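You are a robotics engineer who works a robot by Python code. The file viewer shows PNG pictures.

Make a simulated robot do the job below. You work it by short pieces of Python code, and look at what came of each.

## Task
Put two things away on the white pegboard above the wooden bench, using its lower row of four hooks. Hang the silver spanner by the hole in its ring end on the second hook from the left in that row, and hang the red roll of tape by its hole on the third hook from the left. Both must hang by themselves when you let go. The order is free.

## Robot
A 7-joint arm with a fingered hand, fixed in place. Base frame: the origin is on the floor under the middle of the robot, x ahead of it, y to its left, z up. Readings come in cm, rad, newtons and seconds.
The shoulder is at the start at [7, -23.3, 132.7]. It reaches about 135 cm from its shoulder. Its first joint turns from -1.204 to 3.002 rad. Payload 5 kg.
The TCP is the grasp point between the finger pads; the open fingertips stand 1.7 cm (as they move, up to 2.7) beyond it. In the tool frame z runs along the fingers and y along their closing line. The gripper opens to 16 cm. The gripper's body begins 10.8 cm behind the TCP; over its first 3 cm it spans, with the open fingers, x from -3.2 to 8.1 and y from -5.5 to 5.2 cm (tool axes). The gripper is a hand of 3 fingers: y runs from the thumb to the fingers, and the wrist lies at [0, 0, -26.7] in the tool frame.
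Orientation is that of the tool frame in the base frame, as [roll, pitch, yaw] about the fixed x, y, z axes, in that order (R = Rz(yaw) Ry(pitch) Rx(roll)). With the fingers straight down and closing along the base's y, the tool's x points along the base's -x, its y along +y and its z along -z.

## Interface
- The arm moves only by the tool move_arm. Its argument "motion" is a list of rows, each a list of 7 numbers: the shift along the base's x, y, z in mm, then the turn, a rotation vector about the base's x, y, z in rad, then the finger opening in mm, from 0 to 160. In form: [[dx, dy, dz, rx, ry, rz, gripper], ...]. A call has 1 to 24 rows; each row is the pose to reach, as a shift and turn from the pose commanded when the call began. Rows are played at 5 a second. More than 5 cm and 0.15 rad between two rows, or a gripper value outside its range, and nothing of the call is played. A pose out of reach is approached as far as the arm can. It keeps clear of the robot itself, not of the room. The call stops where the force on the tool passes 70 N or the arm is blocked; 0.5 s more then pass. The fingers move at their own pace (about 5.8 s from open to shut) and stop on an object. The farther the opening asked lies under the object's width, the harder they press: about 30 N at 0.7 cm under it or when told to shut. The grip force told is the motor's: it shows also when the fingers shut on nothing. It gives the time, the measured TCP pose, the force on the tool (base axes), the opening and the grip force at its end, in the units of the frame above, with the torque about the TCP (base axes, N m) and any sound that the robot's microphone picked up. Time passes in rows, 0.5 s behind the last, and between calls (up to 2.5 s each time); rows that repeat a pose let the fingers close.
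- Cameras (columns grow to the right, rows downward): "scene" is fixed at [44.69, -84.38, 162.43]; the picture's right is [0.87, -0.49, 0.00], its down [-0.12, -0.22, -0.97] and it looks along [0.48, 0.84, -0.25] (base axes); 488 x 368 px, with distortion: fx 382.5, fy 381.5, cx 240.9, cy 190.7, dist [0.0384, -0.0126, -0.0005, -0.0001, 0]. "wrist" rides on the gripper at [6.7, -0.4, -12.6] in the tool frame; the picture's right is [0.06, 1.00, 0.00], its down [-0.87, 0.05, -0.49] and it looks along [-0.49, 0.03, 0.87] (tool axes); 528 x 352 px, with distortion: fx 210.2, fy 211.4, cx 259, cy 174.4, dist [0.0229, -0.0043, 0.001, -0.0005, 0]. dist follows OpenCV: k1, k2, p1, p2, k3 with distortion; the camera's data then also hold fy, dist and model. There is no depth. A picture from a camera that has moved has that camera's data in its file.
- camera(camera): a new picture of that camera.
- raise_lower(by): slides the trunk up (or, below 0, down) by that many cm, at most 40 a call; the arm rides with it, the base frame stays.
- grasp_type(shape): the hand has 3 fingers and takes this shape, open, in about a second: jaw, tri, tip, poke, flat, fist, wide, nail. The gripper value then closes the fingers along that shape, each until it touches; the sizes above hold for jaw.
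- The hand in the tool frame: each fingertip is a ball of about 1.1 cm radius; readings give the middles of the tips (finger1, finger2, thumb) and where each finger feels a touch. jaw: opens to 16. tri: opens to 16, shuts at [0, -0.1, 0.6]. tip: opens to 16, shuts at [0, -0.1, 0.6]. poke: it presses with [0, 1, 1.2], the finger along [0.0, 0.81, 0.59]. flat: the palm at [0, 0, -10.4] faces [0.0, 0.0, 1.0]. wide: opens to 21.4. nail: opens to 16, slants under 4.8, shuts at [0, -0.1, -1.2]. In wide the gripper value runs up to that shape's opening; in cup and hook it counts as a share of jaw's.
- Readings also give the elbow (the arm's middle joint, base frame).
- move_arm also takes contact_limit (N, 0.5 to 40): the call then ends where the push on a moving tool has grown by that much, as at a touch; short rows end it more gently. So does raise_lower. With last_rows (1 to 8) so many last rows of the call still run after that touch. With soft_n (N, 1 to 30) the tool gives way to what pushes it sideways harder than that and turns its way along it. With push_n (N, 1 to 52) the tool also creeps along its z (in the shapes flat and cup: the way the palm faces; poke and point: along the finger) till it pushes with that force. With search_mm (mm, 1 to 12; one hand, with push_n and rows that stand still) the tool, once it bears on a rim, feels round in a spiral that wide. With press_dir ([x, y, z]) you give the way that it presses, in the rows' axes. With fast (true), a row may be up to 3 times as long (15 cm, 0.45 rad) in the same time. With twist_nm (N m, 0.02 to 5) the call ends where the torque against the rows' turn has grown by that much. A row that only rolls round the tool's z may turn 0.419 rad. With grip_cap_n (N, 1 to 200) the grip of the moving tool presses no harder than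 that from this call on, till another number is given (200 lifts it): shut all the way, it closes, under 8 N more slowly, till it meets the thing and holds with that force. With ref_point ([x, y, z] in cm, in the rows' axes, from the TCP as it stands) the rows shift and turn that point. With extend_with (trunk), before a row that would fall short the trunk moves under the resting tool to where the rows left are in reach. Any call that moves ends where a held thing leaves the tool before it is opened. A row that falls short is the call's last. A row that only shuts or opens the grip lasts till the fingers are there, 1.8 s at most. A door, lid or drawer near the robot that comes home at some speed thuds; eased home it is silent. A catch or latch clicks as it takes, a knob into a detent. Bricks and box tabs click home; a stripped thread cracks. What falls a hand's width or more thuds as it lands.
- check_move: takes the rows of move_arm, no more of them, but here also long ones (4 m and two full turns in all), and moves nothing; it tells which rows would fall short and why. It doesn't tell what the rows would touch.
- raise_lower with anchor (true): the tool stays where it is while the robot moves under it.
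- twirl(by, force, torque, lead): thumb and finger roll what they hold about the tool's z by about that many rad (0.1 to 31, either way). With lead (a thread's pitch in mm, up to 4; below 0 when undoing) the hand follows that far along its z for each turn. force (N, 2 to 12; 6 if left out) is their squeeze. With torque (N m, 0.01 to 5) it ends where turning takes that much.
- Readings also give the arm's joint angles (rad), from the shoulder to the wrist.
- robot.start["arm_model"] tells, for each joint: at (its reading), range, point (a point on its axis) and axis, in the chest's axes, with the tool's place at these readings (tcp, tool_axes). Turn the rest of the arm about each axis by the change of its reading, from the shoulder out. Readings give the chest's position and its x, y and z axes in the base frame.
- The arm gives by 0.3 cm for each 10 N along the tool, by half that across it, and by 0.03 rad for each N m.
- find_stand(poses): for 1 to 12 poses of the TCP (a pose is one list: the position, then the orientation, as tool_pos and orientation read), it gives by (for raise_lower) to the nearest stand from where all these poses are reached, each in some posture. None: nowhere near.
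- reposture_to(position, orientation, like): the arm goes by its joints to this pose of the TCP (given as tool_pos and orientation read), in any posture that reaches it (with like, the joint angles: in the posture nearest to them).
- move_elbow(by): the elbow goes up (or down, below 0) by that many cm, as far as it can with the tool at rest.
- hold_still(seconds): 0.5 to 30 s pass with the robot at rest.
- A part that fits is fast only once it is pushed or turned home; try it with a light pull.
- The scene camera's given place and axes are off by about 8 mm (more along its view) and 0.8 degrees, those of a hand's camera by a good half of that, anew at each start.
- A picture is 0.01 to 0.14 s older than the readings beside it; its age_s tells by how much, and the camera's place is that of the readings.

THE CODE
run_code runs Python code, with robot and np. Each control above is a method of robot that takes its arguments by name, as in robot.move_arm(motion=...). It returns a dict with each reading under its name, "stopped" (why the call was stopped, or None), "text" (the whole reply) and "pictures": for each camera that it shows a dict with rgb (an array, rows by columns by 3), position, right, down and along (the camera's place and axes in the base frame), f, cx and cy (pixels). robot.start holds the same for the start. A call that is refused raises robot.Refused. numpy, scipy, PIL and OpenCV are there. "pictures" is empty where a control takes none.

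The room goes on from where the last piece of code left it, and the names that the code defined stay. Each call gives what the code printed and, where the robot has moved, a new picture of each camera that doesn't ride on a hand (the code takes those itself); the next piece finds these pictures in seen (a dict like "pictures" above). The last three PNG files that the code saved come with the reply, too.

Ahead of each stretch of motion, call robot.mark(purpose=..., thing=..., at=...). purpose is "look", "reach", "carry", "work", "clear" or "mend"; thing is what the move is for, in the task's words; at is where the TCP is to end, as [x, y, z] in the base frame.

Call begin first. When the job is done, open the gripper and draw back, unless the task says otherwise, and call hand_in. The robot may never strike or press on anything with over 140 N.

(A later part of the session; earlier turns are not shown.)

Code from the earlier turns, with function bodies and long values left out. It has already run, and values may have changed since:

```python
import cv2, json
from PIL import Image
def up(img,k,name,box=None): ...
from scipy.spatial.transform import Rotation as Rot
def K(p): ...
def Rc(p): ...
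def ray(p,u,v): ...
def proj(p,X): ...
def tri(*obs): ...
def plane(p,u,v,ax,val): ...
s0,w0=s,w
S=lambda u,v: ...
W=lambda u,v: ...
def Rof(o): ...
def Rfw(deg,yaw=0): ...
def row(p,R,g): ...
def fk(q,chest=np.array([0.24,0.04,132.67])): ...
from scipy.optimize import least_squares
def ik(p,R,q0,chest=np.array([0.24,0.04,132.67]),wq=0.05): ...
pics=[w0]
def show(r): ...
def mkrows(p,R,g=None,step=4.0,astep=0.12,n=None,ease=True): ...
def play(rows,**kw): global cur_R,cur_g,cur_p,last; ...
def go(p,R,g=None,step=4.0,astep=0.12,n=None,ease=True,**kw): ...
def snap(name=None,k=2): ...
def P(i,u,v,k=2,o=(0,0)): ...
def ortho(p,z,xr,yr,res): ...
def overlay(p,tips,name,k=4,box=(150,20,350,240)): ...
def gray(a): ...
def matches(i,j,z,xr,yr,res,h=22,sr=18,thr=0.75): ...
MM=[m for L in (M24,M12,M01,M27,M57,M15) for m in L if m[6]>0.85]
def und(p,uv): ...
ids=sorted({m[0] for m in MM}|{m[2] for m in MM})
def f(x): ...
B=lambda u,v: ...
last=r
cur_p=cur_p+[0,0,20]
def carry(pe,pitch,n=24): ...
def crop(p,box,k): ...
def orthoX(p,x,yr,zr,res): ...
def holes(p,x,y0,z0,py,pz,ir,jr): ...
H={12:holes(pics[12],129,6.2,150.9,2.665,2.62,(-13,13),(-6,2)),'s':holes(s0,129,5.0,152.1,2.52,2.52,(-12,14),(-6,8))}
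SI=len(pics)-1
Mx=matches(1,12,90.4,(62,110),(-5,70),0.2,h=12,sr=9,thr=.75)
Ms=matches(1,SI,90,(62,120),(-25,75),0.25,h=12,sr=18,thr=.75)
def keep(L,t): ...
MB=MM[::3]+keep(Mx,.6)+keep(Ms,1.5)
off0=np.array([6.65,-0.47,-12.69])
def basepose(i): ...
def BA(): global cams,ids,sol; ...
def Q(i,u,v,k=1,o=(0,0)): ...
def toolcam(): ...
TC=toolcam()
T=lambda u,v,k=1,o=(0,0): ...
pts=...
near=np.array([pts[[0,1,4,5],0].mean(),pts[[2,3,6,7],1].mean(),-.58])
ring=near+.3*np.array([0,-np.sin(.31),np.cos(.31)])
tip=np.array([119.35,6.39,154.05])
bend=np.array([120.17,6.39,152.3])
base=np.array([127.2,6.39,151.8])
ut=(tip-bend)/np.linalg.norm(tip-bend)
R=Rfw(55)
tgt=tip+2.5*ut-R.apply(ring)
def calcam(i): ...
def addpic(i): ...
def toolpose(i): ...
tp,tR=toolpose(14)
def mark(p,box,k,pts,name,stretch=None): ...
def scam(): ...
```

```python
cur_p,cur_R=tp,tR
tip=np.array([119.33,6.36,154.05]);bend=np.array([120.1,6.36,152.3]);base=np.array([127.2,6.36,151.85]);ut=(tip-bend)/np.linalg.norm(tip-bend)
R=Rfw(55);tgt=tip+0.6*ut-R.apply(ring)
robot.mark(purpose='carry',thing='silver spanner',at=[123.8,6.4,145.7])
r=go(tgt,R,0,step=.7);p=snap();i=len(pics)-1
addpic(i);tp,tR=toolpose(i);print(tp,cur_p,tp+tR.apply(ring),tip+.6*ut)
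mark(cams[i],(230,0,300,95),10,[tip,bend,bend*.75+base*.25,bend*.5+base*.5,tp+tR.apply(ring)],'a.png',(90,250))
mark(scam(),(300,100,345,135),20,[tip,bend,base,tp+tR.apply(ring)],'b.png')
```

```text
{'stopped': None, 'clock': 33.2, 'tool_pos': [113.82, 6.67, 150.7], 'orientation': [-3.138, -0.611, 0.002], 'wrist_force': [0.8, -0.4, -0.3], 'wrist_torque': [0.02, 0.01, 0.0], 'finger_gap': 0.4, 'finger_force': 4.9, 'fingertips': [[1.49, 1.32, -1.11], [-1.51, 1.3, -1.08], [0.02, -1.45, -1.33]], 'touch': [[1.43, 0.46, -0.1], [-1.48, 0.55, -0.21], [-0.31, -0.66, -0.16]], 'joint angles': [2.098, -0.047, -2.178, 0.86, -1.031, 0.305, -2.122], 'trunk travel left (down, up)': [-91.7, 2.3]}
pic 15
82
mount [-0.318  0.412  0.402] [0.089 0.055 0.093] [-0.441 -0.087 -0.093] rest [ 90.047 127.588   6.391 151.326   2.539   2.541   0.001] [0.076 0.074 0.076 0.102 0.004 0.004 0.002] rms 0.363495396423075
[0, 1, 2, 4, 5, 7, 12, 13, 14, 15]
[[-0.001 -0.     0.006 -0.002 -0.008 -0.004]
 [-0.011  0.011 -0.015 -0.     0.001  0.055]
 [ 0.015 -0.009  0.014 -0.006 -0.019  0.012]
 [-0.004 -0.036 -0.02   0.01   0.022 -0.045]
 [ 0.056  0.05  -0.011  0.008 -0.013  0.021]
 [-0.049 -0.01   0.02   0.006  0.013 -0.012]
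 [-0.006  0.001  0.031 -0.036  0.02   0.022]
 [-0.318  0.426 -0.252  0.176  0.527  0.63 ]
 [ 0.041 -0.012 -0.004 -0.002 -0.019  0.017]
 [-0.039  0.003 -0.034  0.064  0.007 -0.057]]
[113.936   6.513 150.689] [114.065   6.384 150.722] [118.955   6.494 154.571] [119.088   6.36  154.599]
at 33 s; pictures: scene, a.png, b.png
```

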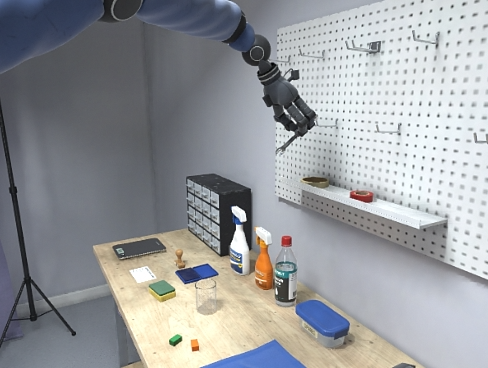

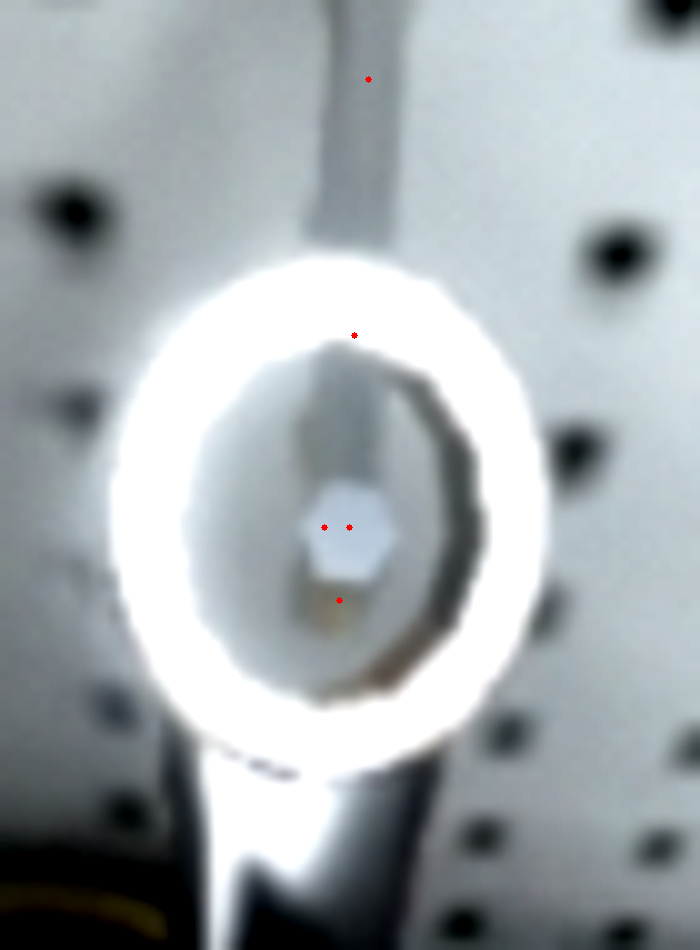

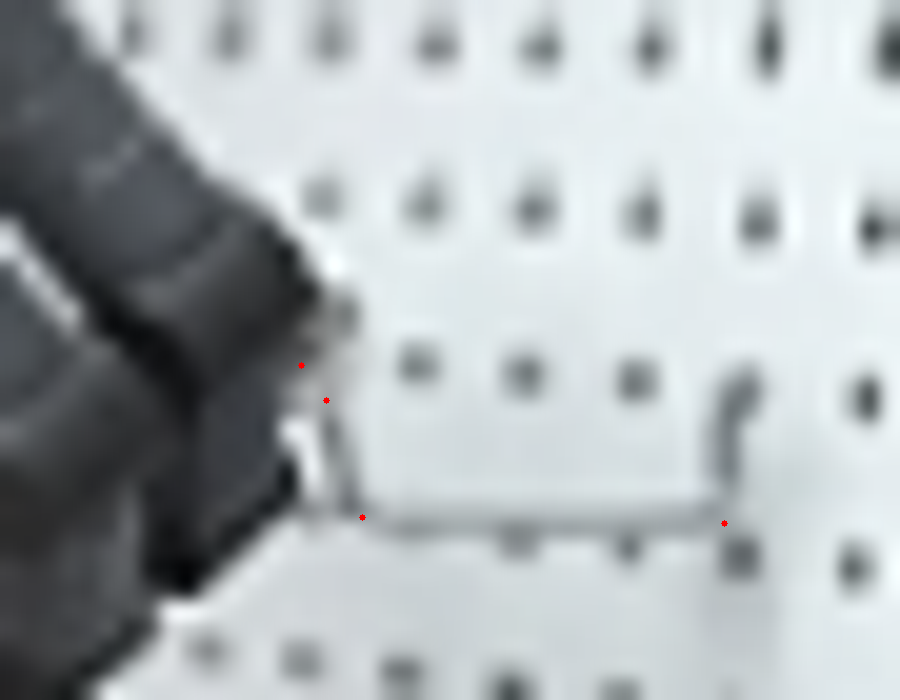

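```python
cur_p,cur_R=tp,tR
us=(base-bend)/np.linalg.norm(base-bend)
def ringrows(L,g=0,pt=None):
    pt=ring if pt is None else pt
    return [row(np.array(X)-Rfw(a).apply(pt),Rfw(a),g) for X,a in L]
L=[(bend+d*ut,a) for d,a in ((2.3,55),(2.0,55),(1.7,54.5),(1.4,53.5),(1.1,52),(.85,50),(.65,48),(.5,46),(.4,44.5))]
r=play(ringrows(L));p=snap();i=len(pics)-1
import warnings;warnings.filterwarnings('ignore')
def chk():
    global tp,tR
    i=len(pics)-1;addpic(i);tp,tR=toolpose(i);print('tool',tp,'cmd',cur_p,'ring',tp+tR.apply(ring),'want',L[-1])
    mark(cams[i],(230,0,300,115),9,[tip,bend,bend*.75+base*.25,bend*.5+base*.5,tp+tR.apply(ring)],'a.png',(60,255))
    mark(scam(),(300,100,345,145),20,[tip,bend,base,tp+tR.apply(ring)],'b.png')
chk()
```

```text
{'stopped': None, 'clock': 35.4, 'tool_pos': [115.63, 6.57, 147.93], 'orientation': [3.136, -0.789, -0.005], 'wrist_force': [0.0, -0.9, -0.1], 'wrist_torque': [-0.02, -0.01, -0.02], 'finger_gap': 0.41, 'finger_force': 5.0, 'fingertips': [[1.49, 1.32, -1.11], [-1.51, 1.3, -1.08], [0.02, -1.45, -1.33]], 'touch': [[1.5, 0.59, -0.23], [-1.48, 0.46, -0.3], [-0.37, -0.69, -0.35]], 'joint angles': [2.084, 0.009, -2.18, 1.03, -0.916, 0.04, -2.012], 'trunk travel left (down, up)': [-91.7, 2.3]}
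pic 16
83
mount [-0.312  0.41   0.391] [0.087 0.052 0.091] [-0.438 -0.085 -0.119] rest [ 90.052 127.599   6.406 151.343   2.539   2.542   0.001] [0.076 0.072 0.071 0.1   0.004 0.004 0.002] rms 0.3691887206410917
[0, 1, 2, 4, 5, 7, 12, 13, 14, 15, 16]
[[-0.001 -0.001  0.006 -0.003 -0.007 -0.005]
 [-0.011  0.012 -0.013  0.001 -0.001  0.055]
 [ 0.017 -0.008  0.015 -0.005 -0.019  0.013]
 [-0.003 -0.037 -0.021  0.011  0.021 -0.046]
 [ 0.056  0.049 -0.012  0.008 -0.012  0.021]
 [-0.05  -0.011  0.018  0.006  0.013 -0.012]
 [ 0.005  0.003  0.032 -0.028  0.023  0.025]
 [-0.319  0.406 -0.232  0.175  0.525  0.637]
 [ 0.053 -0.007 -0.005  0.003 -0.02   0.02 ]
 [-0.029  0.008 -0.036  0.069  0.005 -0.055]
 [-0.034 -0.012  0.001 -0.016  0.    -0.004]]
tool [115.716   6.461 147.962] cmd [115.706   6.384 147.939] ring [119.969   6.421 152.67 ] want (array([119.939,   6.36 , 152.666]), 44.5)
at 35 s; pictures: scene, a.png, b.png
```

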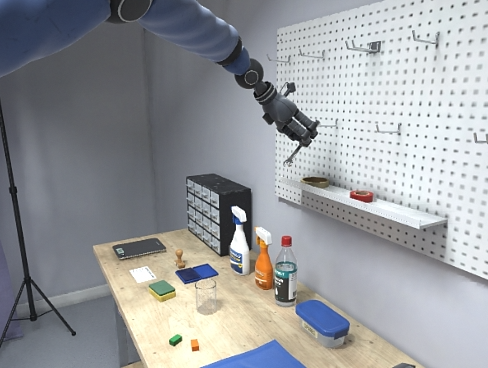

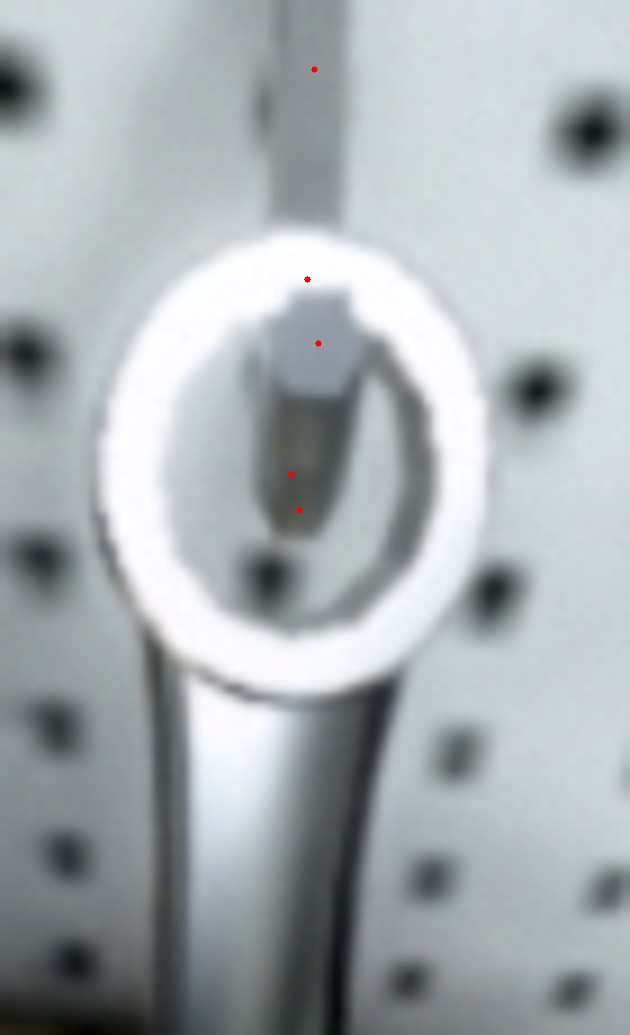

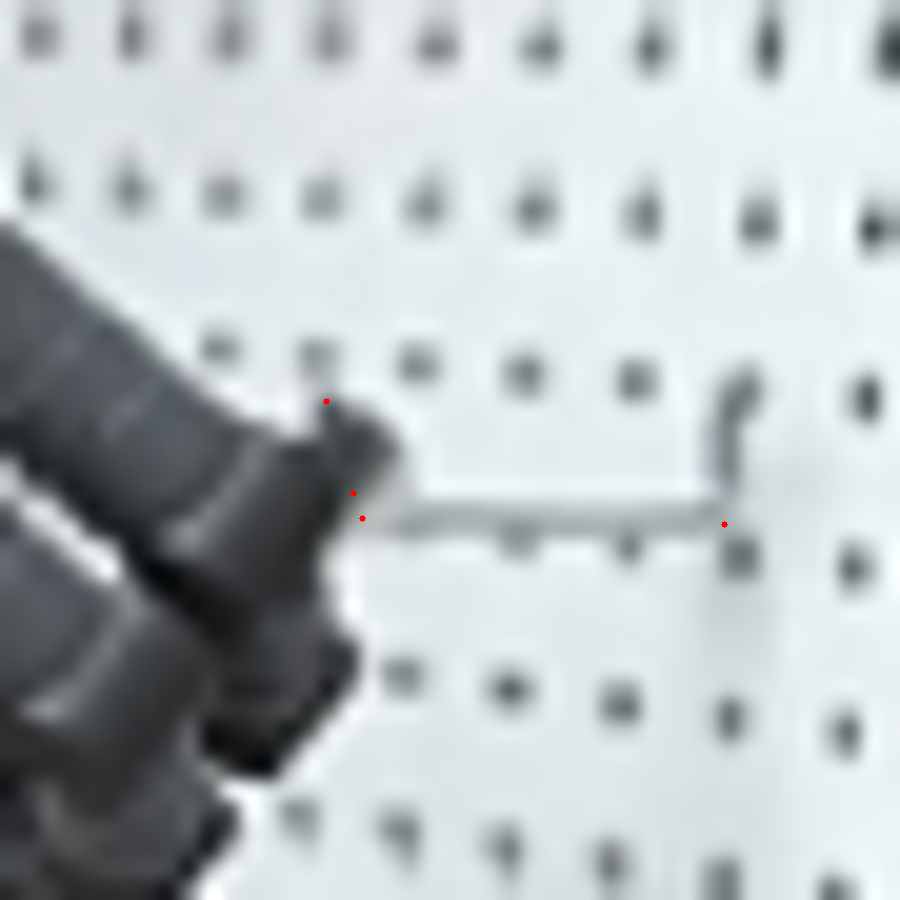

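```python
print('shelf back',plane(*Q(14,479,264,3),0,127.6),plane(*Q(SI,1096,743,6,(265,95)),0,127.6))
print('lip top',tri(Q(14,1502,502,3),Q(SI,932,750,6,(265,95))))
mt=tri(Q(14,693,358,3),Q(SI,300,509,6,(265,95)));print('masking top',mt)
print('red top',tri(Q(14,1085,383,3),Q(12,1122,408,3),Q(SI,581,589,6,(265,95))))
assert mt[0][2]<135.1
cur_p=cur_p+[0,0.06,0]
L=[(bend+[-.08,0,.25],42),(bend+[0,0,.16],38.5),(bend+[.09,0,.09],35),(bend+[.2,0,.04],31.5),(bend+.35*us,28),(bend+.55*us,24.5),(bend+.85*us,21),(bend+1.3*us,17.5),(bend+1.9*us,14),(bend+2.6*us,10.5),(bend+3.3*us,7),(bend+3.8*us-[0,0,.05],4),(bend+4*us-[0,0,.2],2.5),(bend+4*us-[0,0,.38],2)]
r=play(ringrows(L));p=snap('c.png');chk()
```

```text
shelf back [127.6    21.927 133.006] [127.6   -32.033 132.937]
lip top (array([117.951, -31.959, 134.273]), [0.01, 0.01])
masking top (array([122.743,   9.986, 134.723]), [0.07, 0.07])
red top (array([122.693, -10.096, 134.832]), [0.04, 0.01, 0.03])
{'stopped': None, 'clock': 38.5, 'tool_pos': [124.07, 6.4, 145.43], 'orientation': [-2.985, -1.532, -0.169], 'wrist_force': [0.5, -0.2, -0.5], 'wrist_torque': [0.03, -0.01, 0.01], 'finger_gap': 0.44, 'finger_force': 5.3, 'fingertips': [[1.49, 1.32, -1.11], [-1.51, 1.3, -1.08], [0.02, -1.45, -1.33]], 'touch': [[1.5, 0.53, -0.18], [-1.56, 0.47, -0.19], [-0.39, -0.75, -0.26]], 'joint angles': [1.871, 0.084, -2.218, 1.14, -0.34, -0.852, -2.217], 'trunk travel left (down, up)': [-91.7, 2.3]}
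pic 17
40
mount [-0.31   0.413  0.409] [0.063 0.048 0.061] [-0.439 -0.076 -0.055] rest [ 90.029 127.618   6.388 151.314   2.54    2.542   0.   ] [0.061 0.056 0.053 0.066 0.003 0.004 0.001] rms 0.37296283213495784
[0, 1, 2, 4, 5, 7, 12, 13, 14, 15, 16, 17]
[[ 0.002 -0.001  0.008 -0.003 -0.013 -0.005]
 [-0.008  0.007 -0.01  -0.002 -0.004  0.052]
 [ 0.018 -0.013  0.015 -0.006 -0.021  0.01 ]
 [-0.001 -0.036 -0.023  0.006  0.021 -0.043]
 [ 0.058  0.052 -0.01   0.01  -0.013  0.022]
 [-0.047 -0.005  0.019  0.004  0.012 -0.009]
 [ 0.006  0.012  0.028 -0.035  0.025  0.035]
 [-0.361  0.429 -0.253  0.177  0.532  0.602]
 [ 0.051 -0.005 -0.01   0.003 -0.02   0.025]
 [-0.03   0.01  -0.041  0.069  0.005 -0.051]
 [-0.036 -0.013 -0.009 -0.022  0.001  0.001]
 [-0.008 -0.012  0.032  0.029 -0.016 -0.02 ]]
tool [124.213   6.228 145.462] cmd [124.165   6.384 145.322] ring [124.162   6.166 151.807] want (array([124.092,   6.36 , 151.667]), 2)
at 39 s; pictures: scene, c.png, a.png, b.png
```

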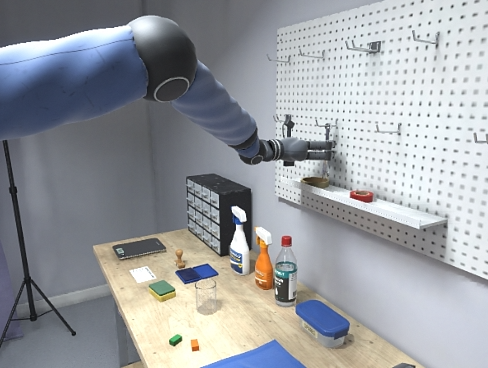

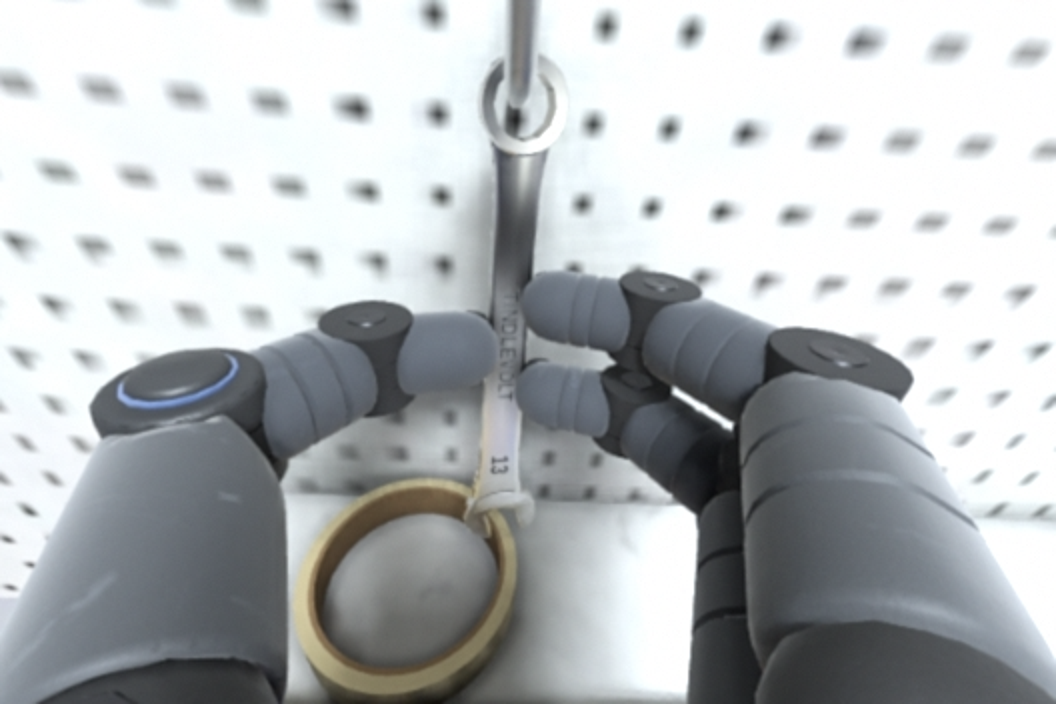

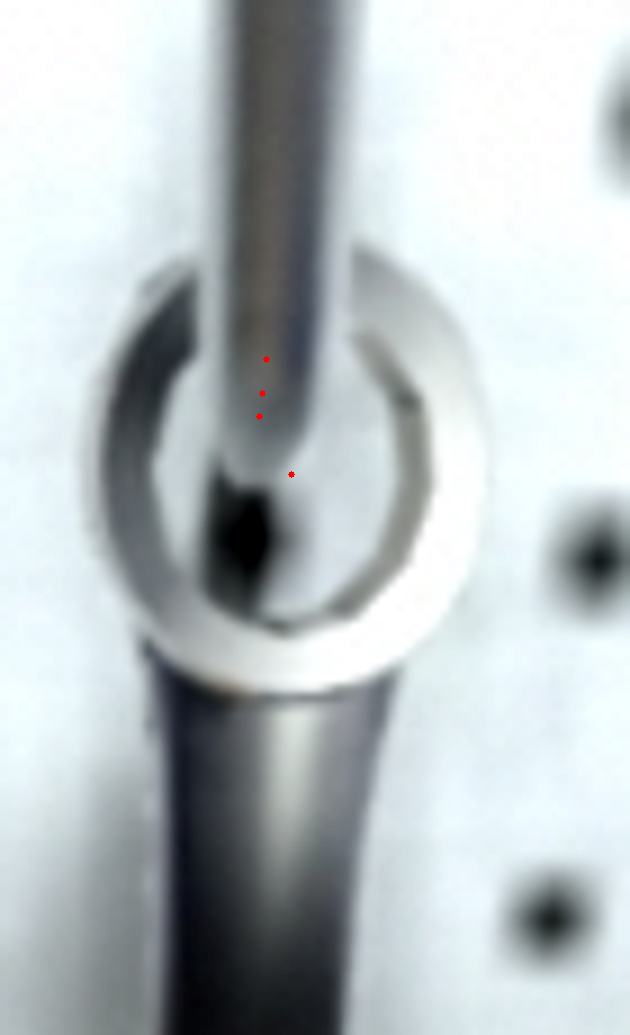

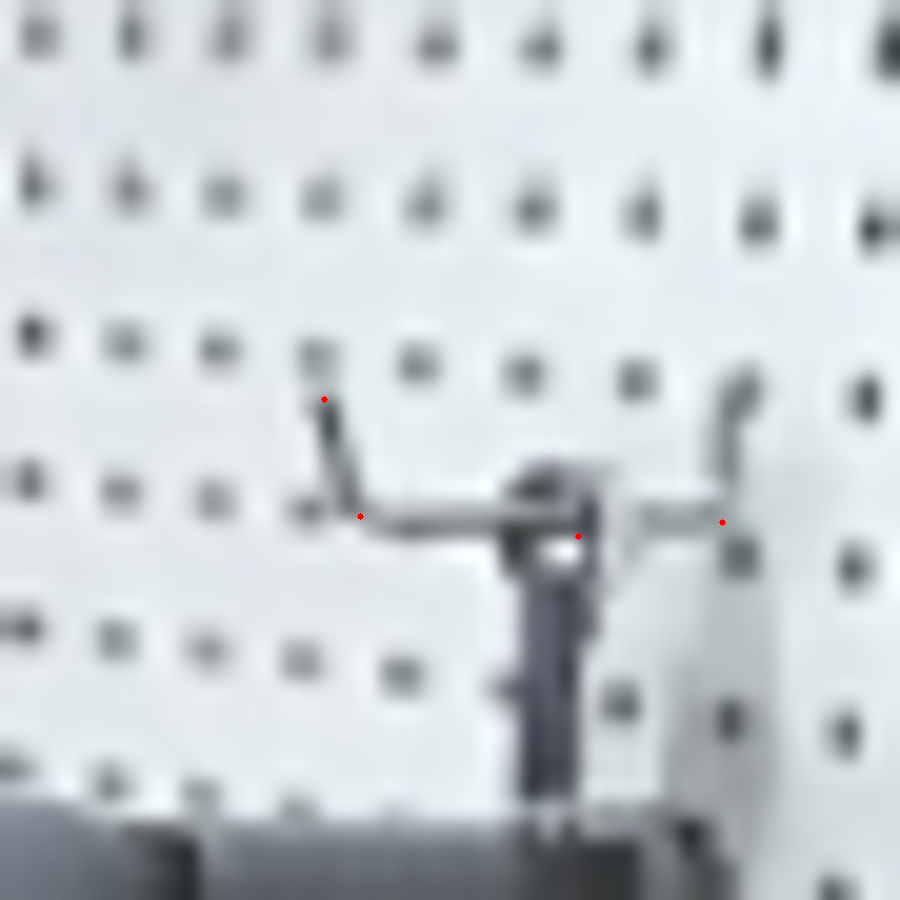

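```python
cur_p,cur_R=tp,tR
robot.mark(purpose='clear',thing='silver spanner',at=[114,4.5,145.3])
p0=cur_p.copy()
r=play([row(p0+[0,.12,-.12],Rfw(2),g) for g in (16,30,45)])
r=play([row(p,Rfw(a),g) for p,a,g in (([123.4,6.35,145.3],2,50),([121.5,6.35,145.3],2,55),([119,6.3,145.3],4,60),([116.6,5.8,145.3],8,65),([114.8,5.1,145.3],12,70),([114,4.5,145.3],15,75))])
p=snap('a.png');i=len(pics)-1
Image.fromarray(np.hstack([ortho(cams[k],134.85,(116,129),(-16.5,-3.5),0.02) for k in (12,14)])).save('b.png')
Image.fromarray(np.hstack([ortho(cams[k],134.85,(116,129),(-16.5,-3.5),0.02) for k in (15,16)])).save('c.png')
```

```text
{'stopped': None, 'clock': 40.4, 'tool_pos': [123.99, 6.45, 145.22], 'orientation': [3.005, -1.537, 0.134], 'wrist_force': [-0.5, 0.8, 0.9], 'wrist_torque': [-0.02, 0.03, 0.0], 'finger_gap': 4.68, 'finger_force': 0.1, 'fingertips': [[1.44, 3.34, -1.22], [-1.49, 3.27, -1.19], [-0.02, -3.37, -1.32]], 'joint angles': [1.874, 0.08, -2.231, 1.141, -0.326, -0.848, -2.224], 'trunk travel left (down, up)': [-91.7, 2.3]}
{'stopped': None, 'clock': 42.1, 'tool_pos': [113.71, 4.51, 145.2], 'orientation': [3.134, -1.316, 0.014], 'wrist_force': [0.2, -0.1, 0.8], 'wrist_torque': [0.01, 0.0, 0.0], 'finger_gap': 7.53, 'finger_force': 0.0, 'fingertips': [[1.48, 4.92, 0.64], [-1.44, 4.74, 0.52], [0.01, -4.99, 0.54]], 'joint angles': [1.932, 0.23, -2.03, 1.44, -0.681, -0.824, -2.11], 'trunk travel left (down, up)': [-91.7, 2.3]}
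pic 18
at 42 s; pictures: scene, a.png, b.png, c.png
```

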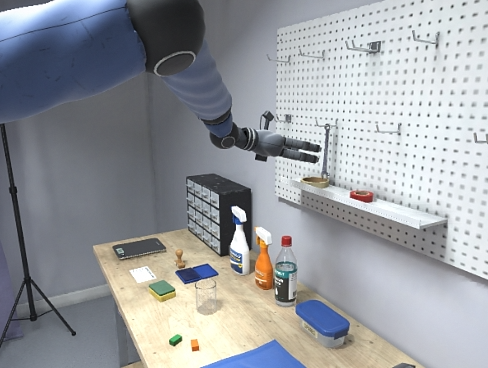

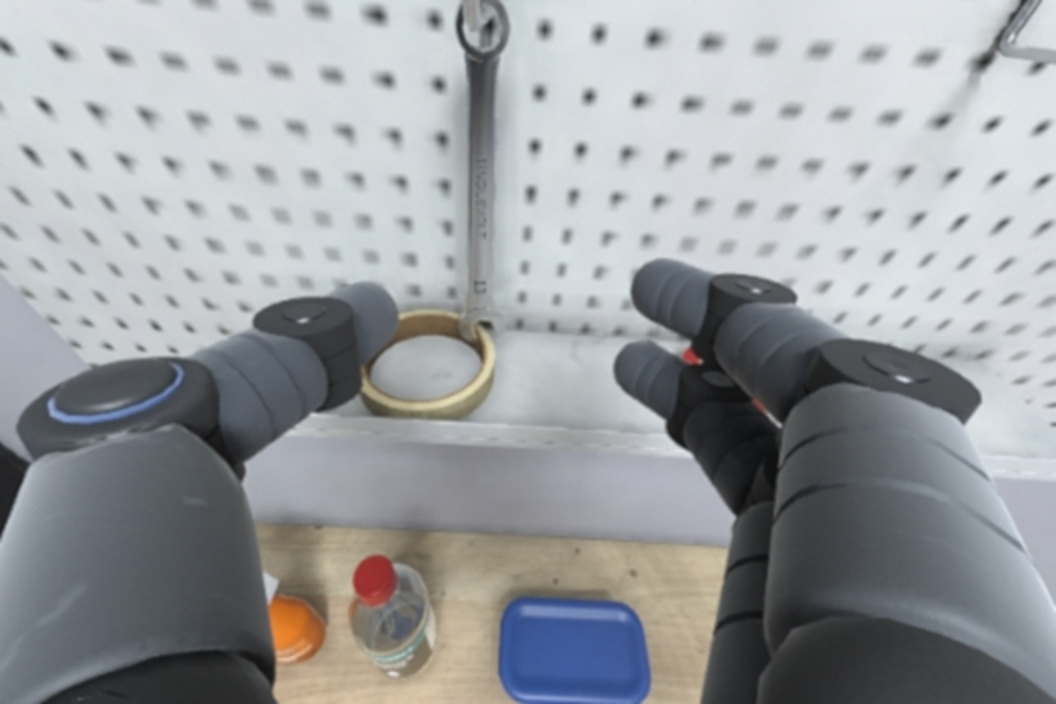

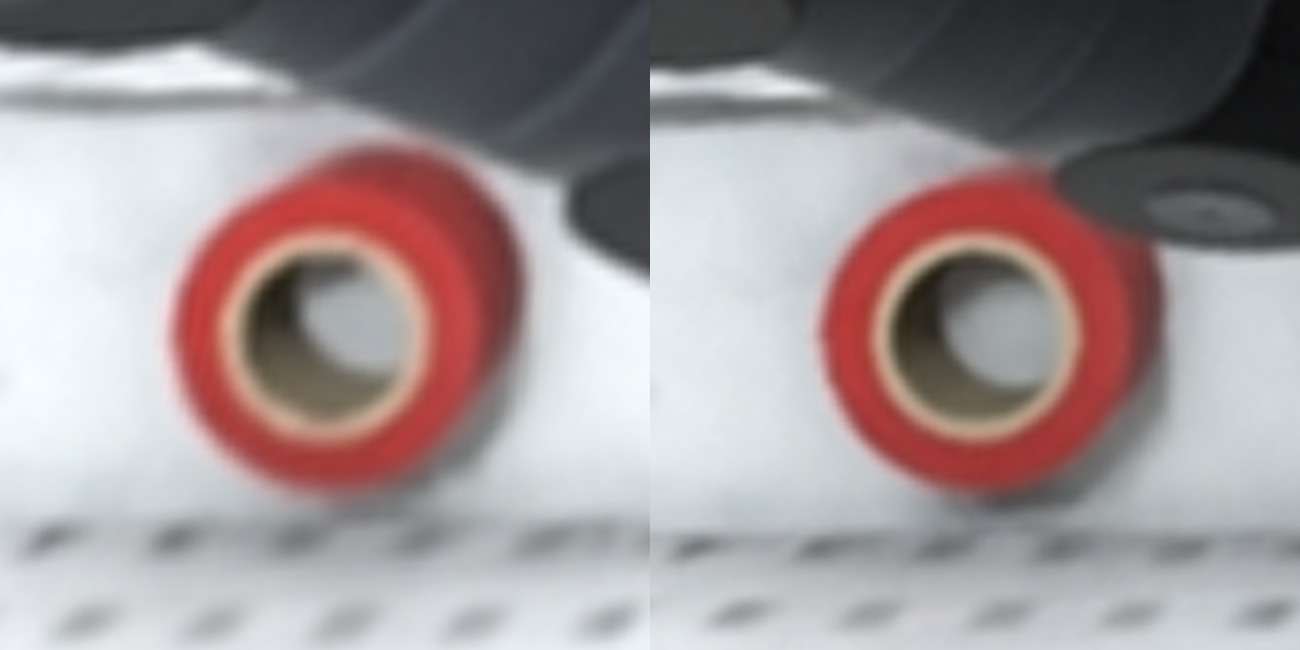

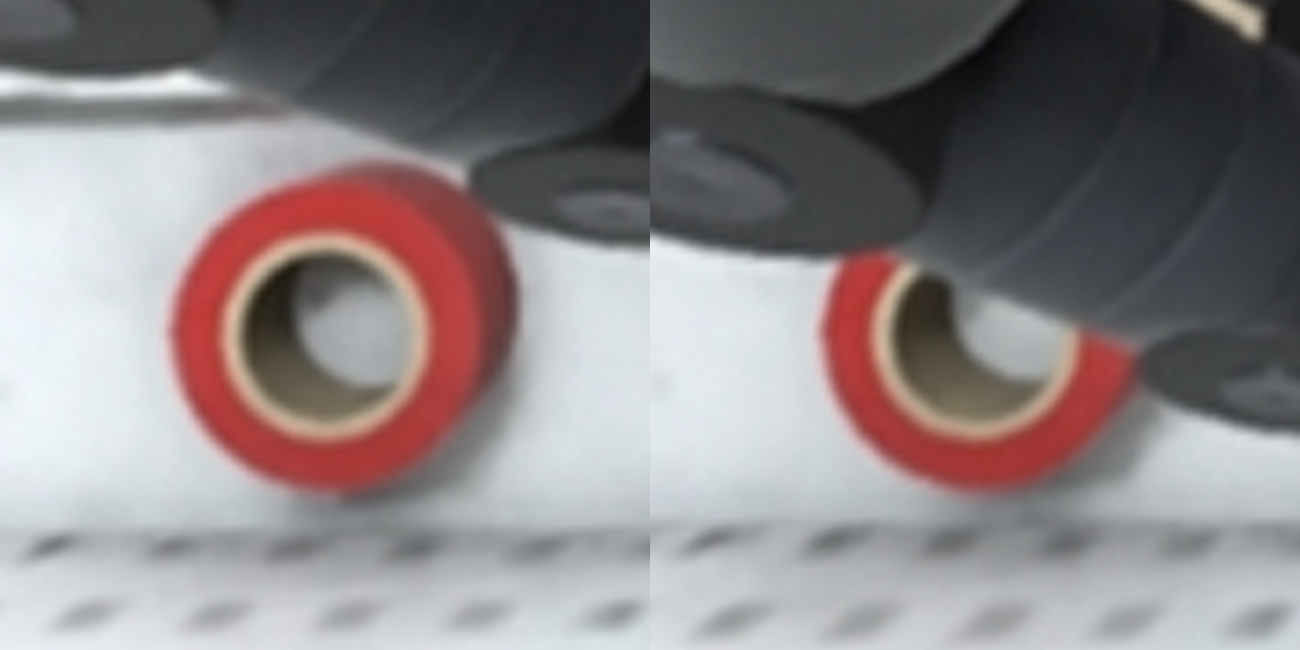

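```python
tapec=np.array([122.72,-9.98,133.9]);shelf=132.97
def grasp(pitch):
    lean=np.degrees(1.5*np.cos(np.radians(pitch))/8.15)
    R=Rot.from_euler('x',-lean,degrees=True)*Rfw(pitch)
    th=R.apply([0,-4.2,.55]);p=np.array([tapec[0]-th[0],tapec[1]+4.22-th[1],shelf+1.2-th[2]])
    return p,R
ch=np.array(last['chest position']);print(ch,last['chest axes'])
for a in (62,65,68,71):
    p,R=grasp(a);pre=p+[-3,.4,6]
    print(a,p,robot.check_move(motion=[row(pre,R,85),row(p,R,85),row(p+[-.5,0,3],R,85)])['text'])
    print(ik(p,R,np.array(last['joint angles']),ch),'cam',p+R.apply([8.1,0,-10.8]),pre+R.apply([8.1,0,-10.8]))
up(seen['scene']['rgb'],8,'a.png',(210,95,345,195))
```

```text
[  0.91  -0.48 152.69] [[1.0, 0.0001, -0.0055], [-0.0001, 1.0, 0.0023], [0.0055, -0.0023, 1.0]]
62 [122.462  -9.902 135.016] every row is in reach
fingertips at the last pose, as now bent (base frame): [[123.5, -14.6, 138.5], [120.8, -14.7, 137.1], [122.1, -4.8, 137.0]]
(array([ 1.851, -0.09 , -2.545,  0.48 , -0.873,  0.615, -2.27 ]), np.float64(0.0010143054526208677)) cam [124.543  -8.751 148.305] [121.543  -8.351 154.305]
65 [122.488  -9.909 134.993] would fall short: row 2, 3 (row 2: joint 3 at its end (1 is at the shoulder); short by 2.9 cm and 0.0 rad; another posture of the arm reaches the last pose; with extend_with the robot looks for a place from which the rows are in reach)
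fingertips at the last pose, as now bent (base frame): [[123.5, -14.6, 138.4], [120.8, -14.7, 137.1], [122.1, -4.8, 137.0]]
(array([ 1.776, -0.145, -2.566,  0.274, -0.964,  0.732, -2.388]), np.float64(0.5187473084794461)) cam [125.264  -8.882 148.165] [122.264  -8.482 154.165]
68 [122.514  -9.915 134.968] would fall short: row 1, 2, 3 (row 1: the arm can't take that pose from this posture; short by 0.7 cm and 0.035 rad; another posture of the arm reaches the last pose; with extend_with the robot looks for a place from which the rows are in reach)
fingertips at the last pose, as now bent (base frame): [[123.5, -14.7, 138.2], [120.8, -14.6, 137.1], [122.1, -4.8, 137.1]]
(array([ 1.782, -0.138, -2.566,  0.282, -0.972,  0.762, -2.391]), np.float64(1.5964177383529434)) cam [125.978  -9.016 147.985] [122.978  -8.616 153.985]
71 [122.541  -9.921 134.941] would fall short: row 1, 2, 3 (row 1: joint 3 at its end (1 is at the shoulder); short by 1.1 cm and 0.07 rad; another posture of the arm reaches the last pose; with extend_with the robot looks for a place from which the rows are in reach)
fingertips at the last pose, as now bent (base frame): [[123.6, -14.7, 138.0], [120.7, -14.6, 137.1], [122.1, -4.8, 137.1]]
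(array([ 1.787, -0.132, -2.566,  0.291, -0.979,  0.792, -2.393]), np.float64(2.680385735339962)) cam [126.684  -9.152 147.766] [123.684  -8.752 153.766]
at 42 s; pictures: scene, a.png
```

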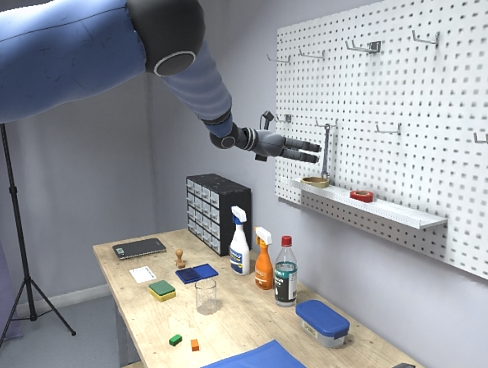

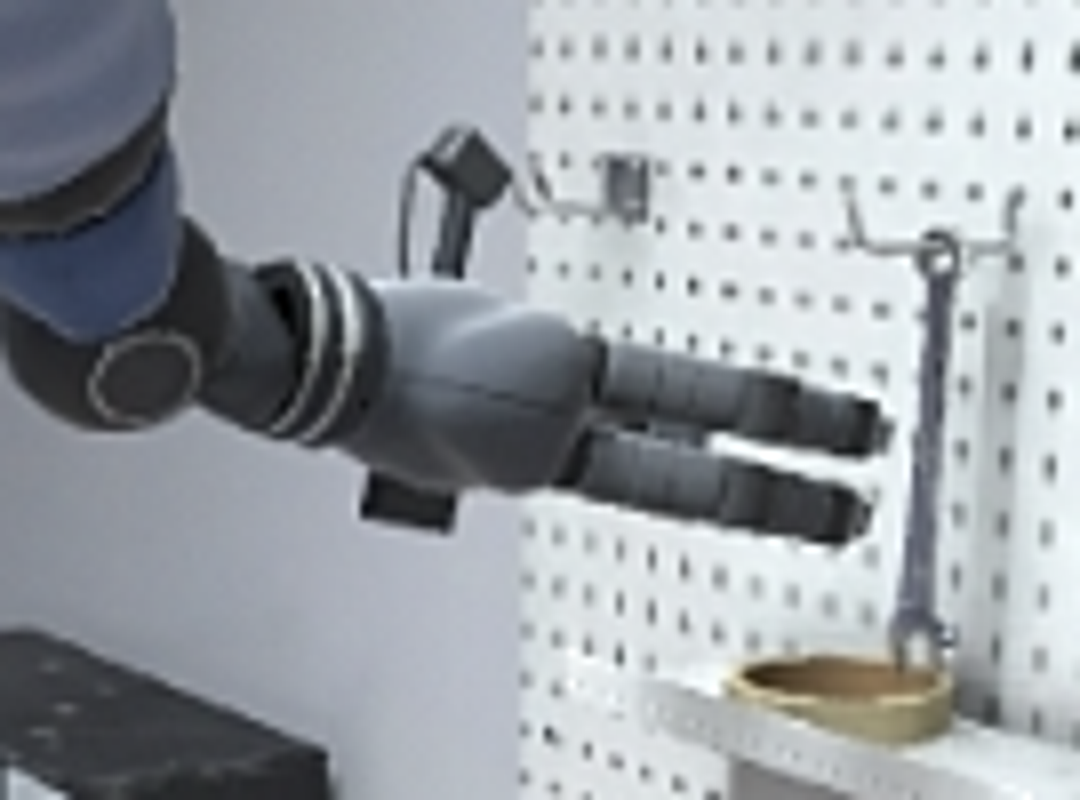

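```python
gp,gR=grasp(61);gp=gp+[.25,0,0];pre=gp+[-2.3,.3,4.5]
robot.mark(purpose='reach',thing='red roll of tape',at=gp.tolist())
r=robot.grasp_type(shape='jaw');show(r)
rows=mkrows(pre,gR,84,n=14);print(robot.check_move(motion=rows+[row(gp,gR,84)])['text'])
r=play(rows);p=snap('a.png');i=len(pics)-1
addpic(i);tp,tR=toolpose(i);print(tp,cur_p,(tR*cur_R.inv()).as_rotvec())
Image.fromarray(ortho(cams[i],134.85,(116,129),(-16.5,-3.5),0.02)).save('b.png')
print([gp+gR.apply(t) for t in last['fingertips']])
```

```text
{'stopped': None, 'clock': 43.0, 'tool_pos': [113.73, 4.45, 145.09], 'orientation': [3.135, -1.316, 0.013], 'wrist_force': [-0.1, 0.5, -0.8], 'wrist_torque': [0.02, 0.0, 0.01], 'finger_gap': 15.88, 'finger_force': 0.1, 'fingertips': [[1.5, 8.99, 0.67], [-1.52, 9.01, 0.79], [-0.04, -8.96, 0.62]], 'joint angles': [1.932, 0.232, -2.03, 1.44, -0.682, -0.824, -2.108], 'trunk travel left (down, up)': [-91.7, 2.3]}
every row is in reach
fingertips at the last pose, as now bent (base frame): [[124.3, -18.7, 135.8], [121.7, -18.8, 134.4], [122.8, -0.8, 133.7]]
{'stopped': None, 'clock': 46.3, 'tool_pos': [120.47, -9.38, 139.44], 'orientation': [3.044, -0.505, 0.055], 'wrist_force': [-0.2, -0.1, 0.4], 'wrist_torque': [0.0, -0.02, 0.01], 'finger_gap': 8.44, 'finger_force': 0.0, 'fingertips': [[1.48, 5.21, 0.63], [-1.48, 5.17, 0.6], [0.04, -5.43, 0.49]], 'joint angles': [1.859, 0.007, -2.025, 0.508, -1.176, 0.208, -2.587], 'trunk travel left (down, up)': [-91.7, 2.3]}
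pic 19
19
mount [-0.29   0.399  0.396] [0.06  0.047 0.059] [-0.439 -0.065 -0.033] rest [ 90.029 127.628   6.373 151.333   2.541   2.543  -0.   ] [0.06  0.053 0.051 0.063 0.003 0.003 0.001] rms 0.37562939007121415
[0, 1, 2, 4, 5, 7, 12, 13, 14, 15, 16, 17, 19]
[[ 0.002 -0.002  0.009 -0.005 -0.016 -0.006]
 [-0.009  0.004 -0.006 -0.004 -0.006  0.049]
 [ 0.019 -0.016  0.014 -0.006 -0.02   0.008]
 [-0.    -0.035 -0.029  0.003  0.023 -0.042]
 [ 0.058  0.054 -0.013  0.011 -0.011  0.023]
 [-0.048 -0.002  0.014  0.003  0.013 -0.008]
 [ 0.002  0.003  0.035 -0.034  0.027  0.031]
 [-0.429  0.398 -0.23   0.178  0.532  0.581]
 [ 0.043 -0.019 -0.005  0.005 -0.019  0.018]
 [-0.036 -0.004 -0.037  0.07   0.006 -0.058]
 [-0.04  -0.028 -0.007 -0.023  0.002 -0.005]
 [ 0.003 -0.032  0.031  0.022 -0.017 -0.026]
 [ 0.011  0.072 -0.008  0.004 -0.003  0.02 ]]
[120.523  -9.342 139.476] [120.403  -9.6   139.523] [ 0.004 -0.003  0.008]
[array([124.303, -15.075, 135.654]), array([121.7  , -15.161, 134.247]), array([122.976,  -4.528, 134.132])]
at 46 s; pictures: scene, a.png, b.png
```

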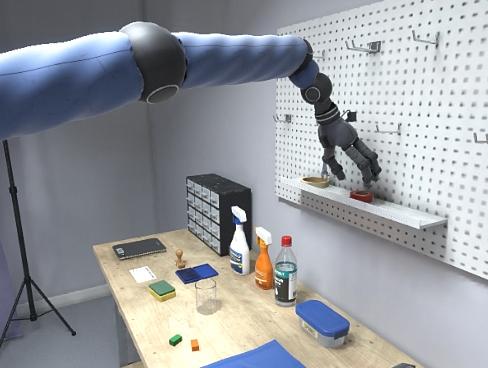

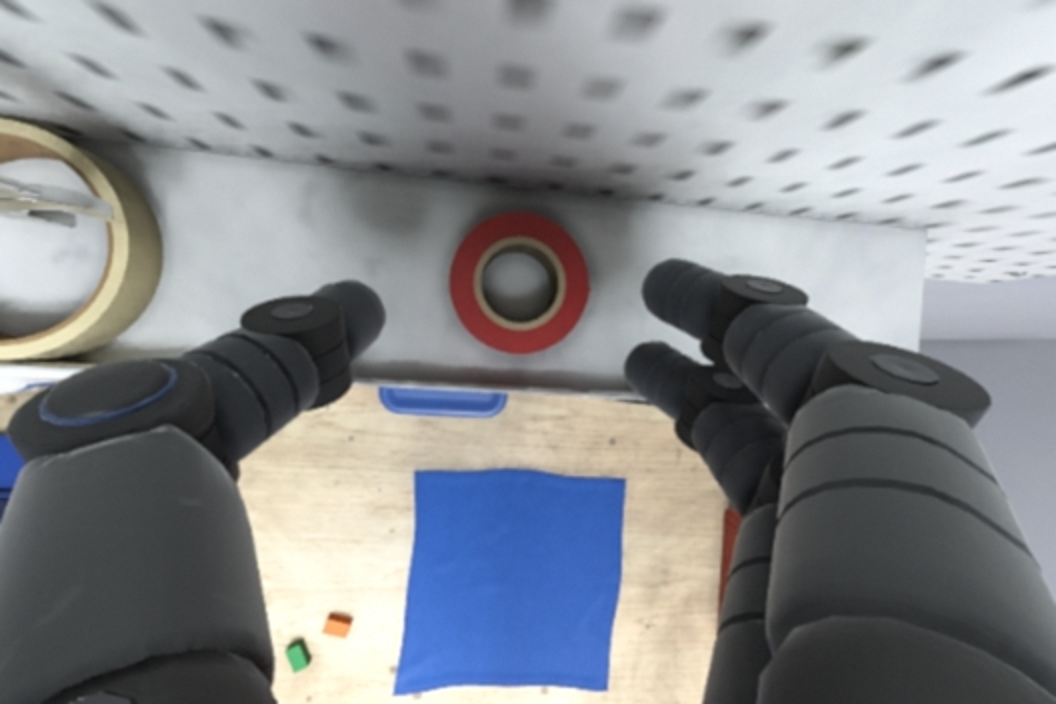

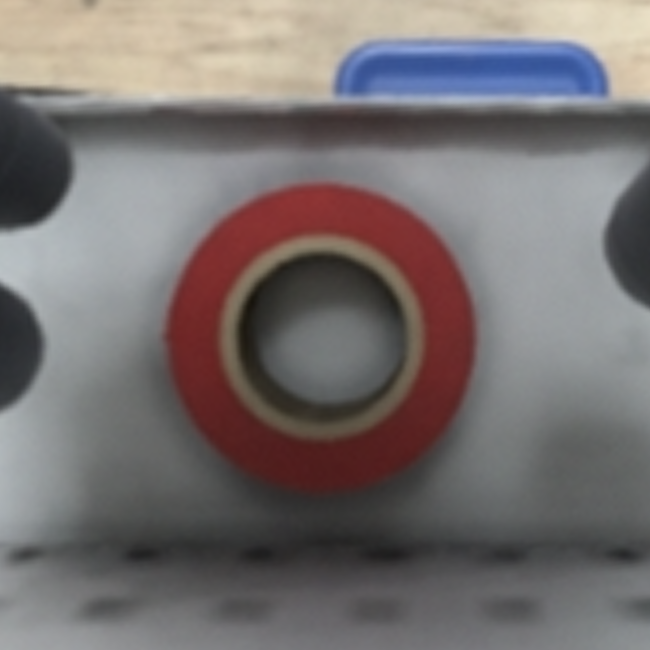

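```python
cur_p,cur_R=tp,tR
gp=gp+[0,-.08,0]
r=go(gp,gR,76,n=7,contact_limit=3);p=snap('a.png');i=len(pics)-1
cams[i]=calcam(i);tp,tR=toolpose(i);print(tp,gp,[tp+tR.apply(t) for t in last['fingertips']])
up(robot.camera(camera='scene')['pictures']['scene']['rgb'],8,'b.png',(300,110,420,220))
```

```text
{'stopped': "stopped in row 7: the force on the tool changed by as much as was asked; the commanded pose now lies on the row's line, as far along as the tool got", 'clock': 49.1, 'tool_pos': [122.74, -9.91, 135.33], 'orientation': [3.033, -0.5, 0.05], 'wrist_force': [-0.1, 0.1, 0.3], 'wrist_torque': [0.03, 0.03, -0.03], 'finger_gap': 7.6, 'finger_force': 0.1, 'fingertips': [[1.54, 4.87, 0.65], [-1.55, 4.82, 0.66], [0.04, -4.95, 0.53]], 'joint angles': [1.794, -0.106, -2.318, 0.309, -1.066, 0.473, -2.529], 'trunk travel left (down, up)': [-91.7, 2.3]}
pic 20
[122.826  -9.967 135.367] [122.703  -9.98  135.023] [array([124.487, -14.801, 135.987]), array([121.782, -14.888, 134.494]), array([123.117,  -5.08 , 134.465])]
at 49 s; pictures: scene, a.png, b.png
```

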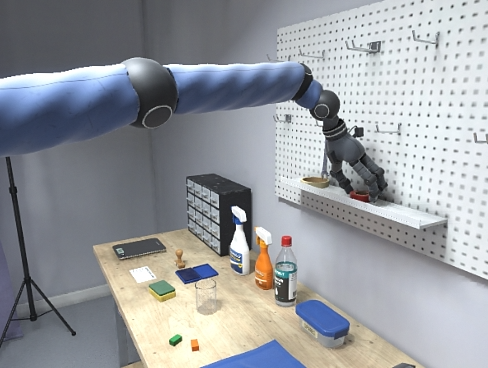

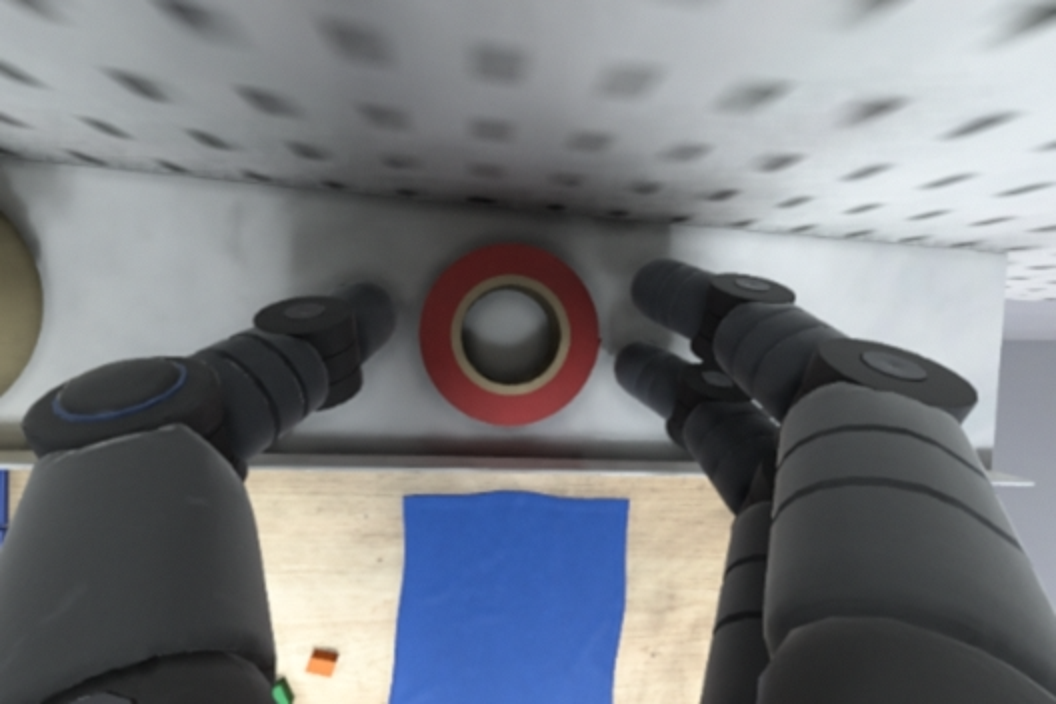

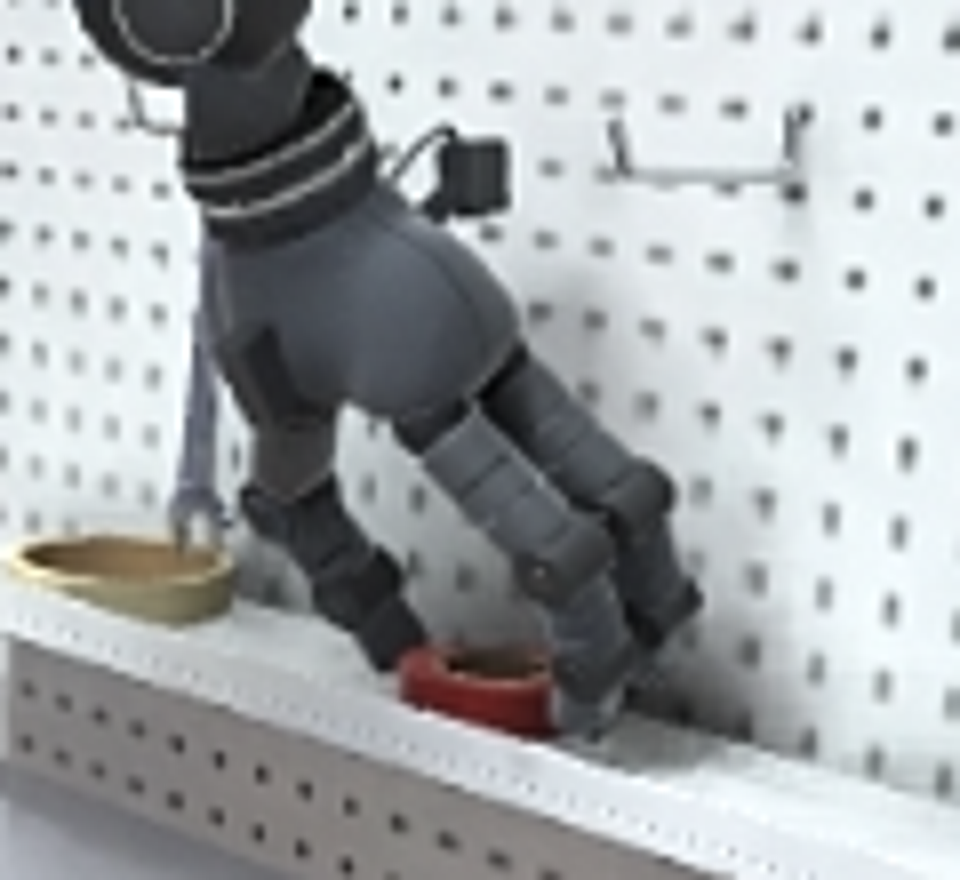

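```python
cur_p,cur_R=tp,tR
r=play([[0,-.5,-.7,0,0,0,66],[0,-.5,-.7,0,0,0,52],[0,-.5,-.7,0,0,0,52],[0,-.5,-.7,0,0,0,52]],grip_cap_n=8);p=snap('a.png');i=len(pics)-1
cams[i]=calcam(i);tp,tR=toolpose(i);print(tp,[tp+tR.apply(t) for t in last['fingertips']]);print(r['text'])
```

```text
{'stopped': None, 'clock': 51.6, 'tool_pos': [122.68, -9.98, 135.28], 'orientation': [3.033, -0.5, 0.05], 'wrist_force': [-0.4, 0.3, 0.6], 'wrist_torque': [-0.01, 0.0, 0.02], 'finger_gap': 5.35, 'finger_force': 5.7, 'fingertips': [[1.47, 3.52, 0.61], [-1.53, 4.03, 0.54], [-0.06, -3.78, 0.49]], 'touch': [None, [-1.3, 3.16, 0.72], [-0.13, -2.78, 0.51]], 'joint angles': [1.805, -0.089, -2.302, 0.353, -1.059, 0.449, -2.513], 'trunk travel left (down, up)': [-91.7, 2.3]}
pic 21
[122.774 -10.055 135.274] [array([124.35 , -13.546, 135.777]), array([121.687, -14.179, 134.447]), array([122.963,  -6.335, 134.463])]
clock: 51.6
tool_pos: [122.68, -9.98, 135.28]
orientation: [3.033, -0.5, 0.05]
wrist_force: [-0.4, 0.3, 0.6]
mean force: [-0.03, -0.18, 0.03]
wrist_torque: [-0.01, 0.0, 0.02]
finger_gap: 5.35
finger_force: 5.7
shape: jaw
fingertips: [[1.47, 3.52, 0.61], [-1.53, 4.03, 0.54], [-0.06, -3.78, 0.49]]
touch: [-, [-1.3, 3.16, 0.72], [-0.13, -2.78, 0.51]]
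joint angles: [1.805, -0.089, -2.302, 0.353, -1.059, 0.449, -2.513]
elbow: [61.72, -15.46, 163.21]
joints allow a turn about the tool's z of: [5.585, -0.698]
trunk travel left (down, up): [-91.7, 2.3]
chest position: [0.91, -0.31, 152.66]
chest axes: [[1.0, 0.0, -0.0063], [0.0, 1.0, 0.0017], [0.0063, -0.0017, 1.0]]
at 52 s; pictures: scene, a.png
```

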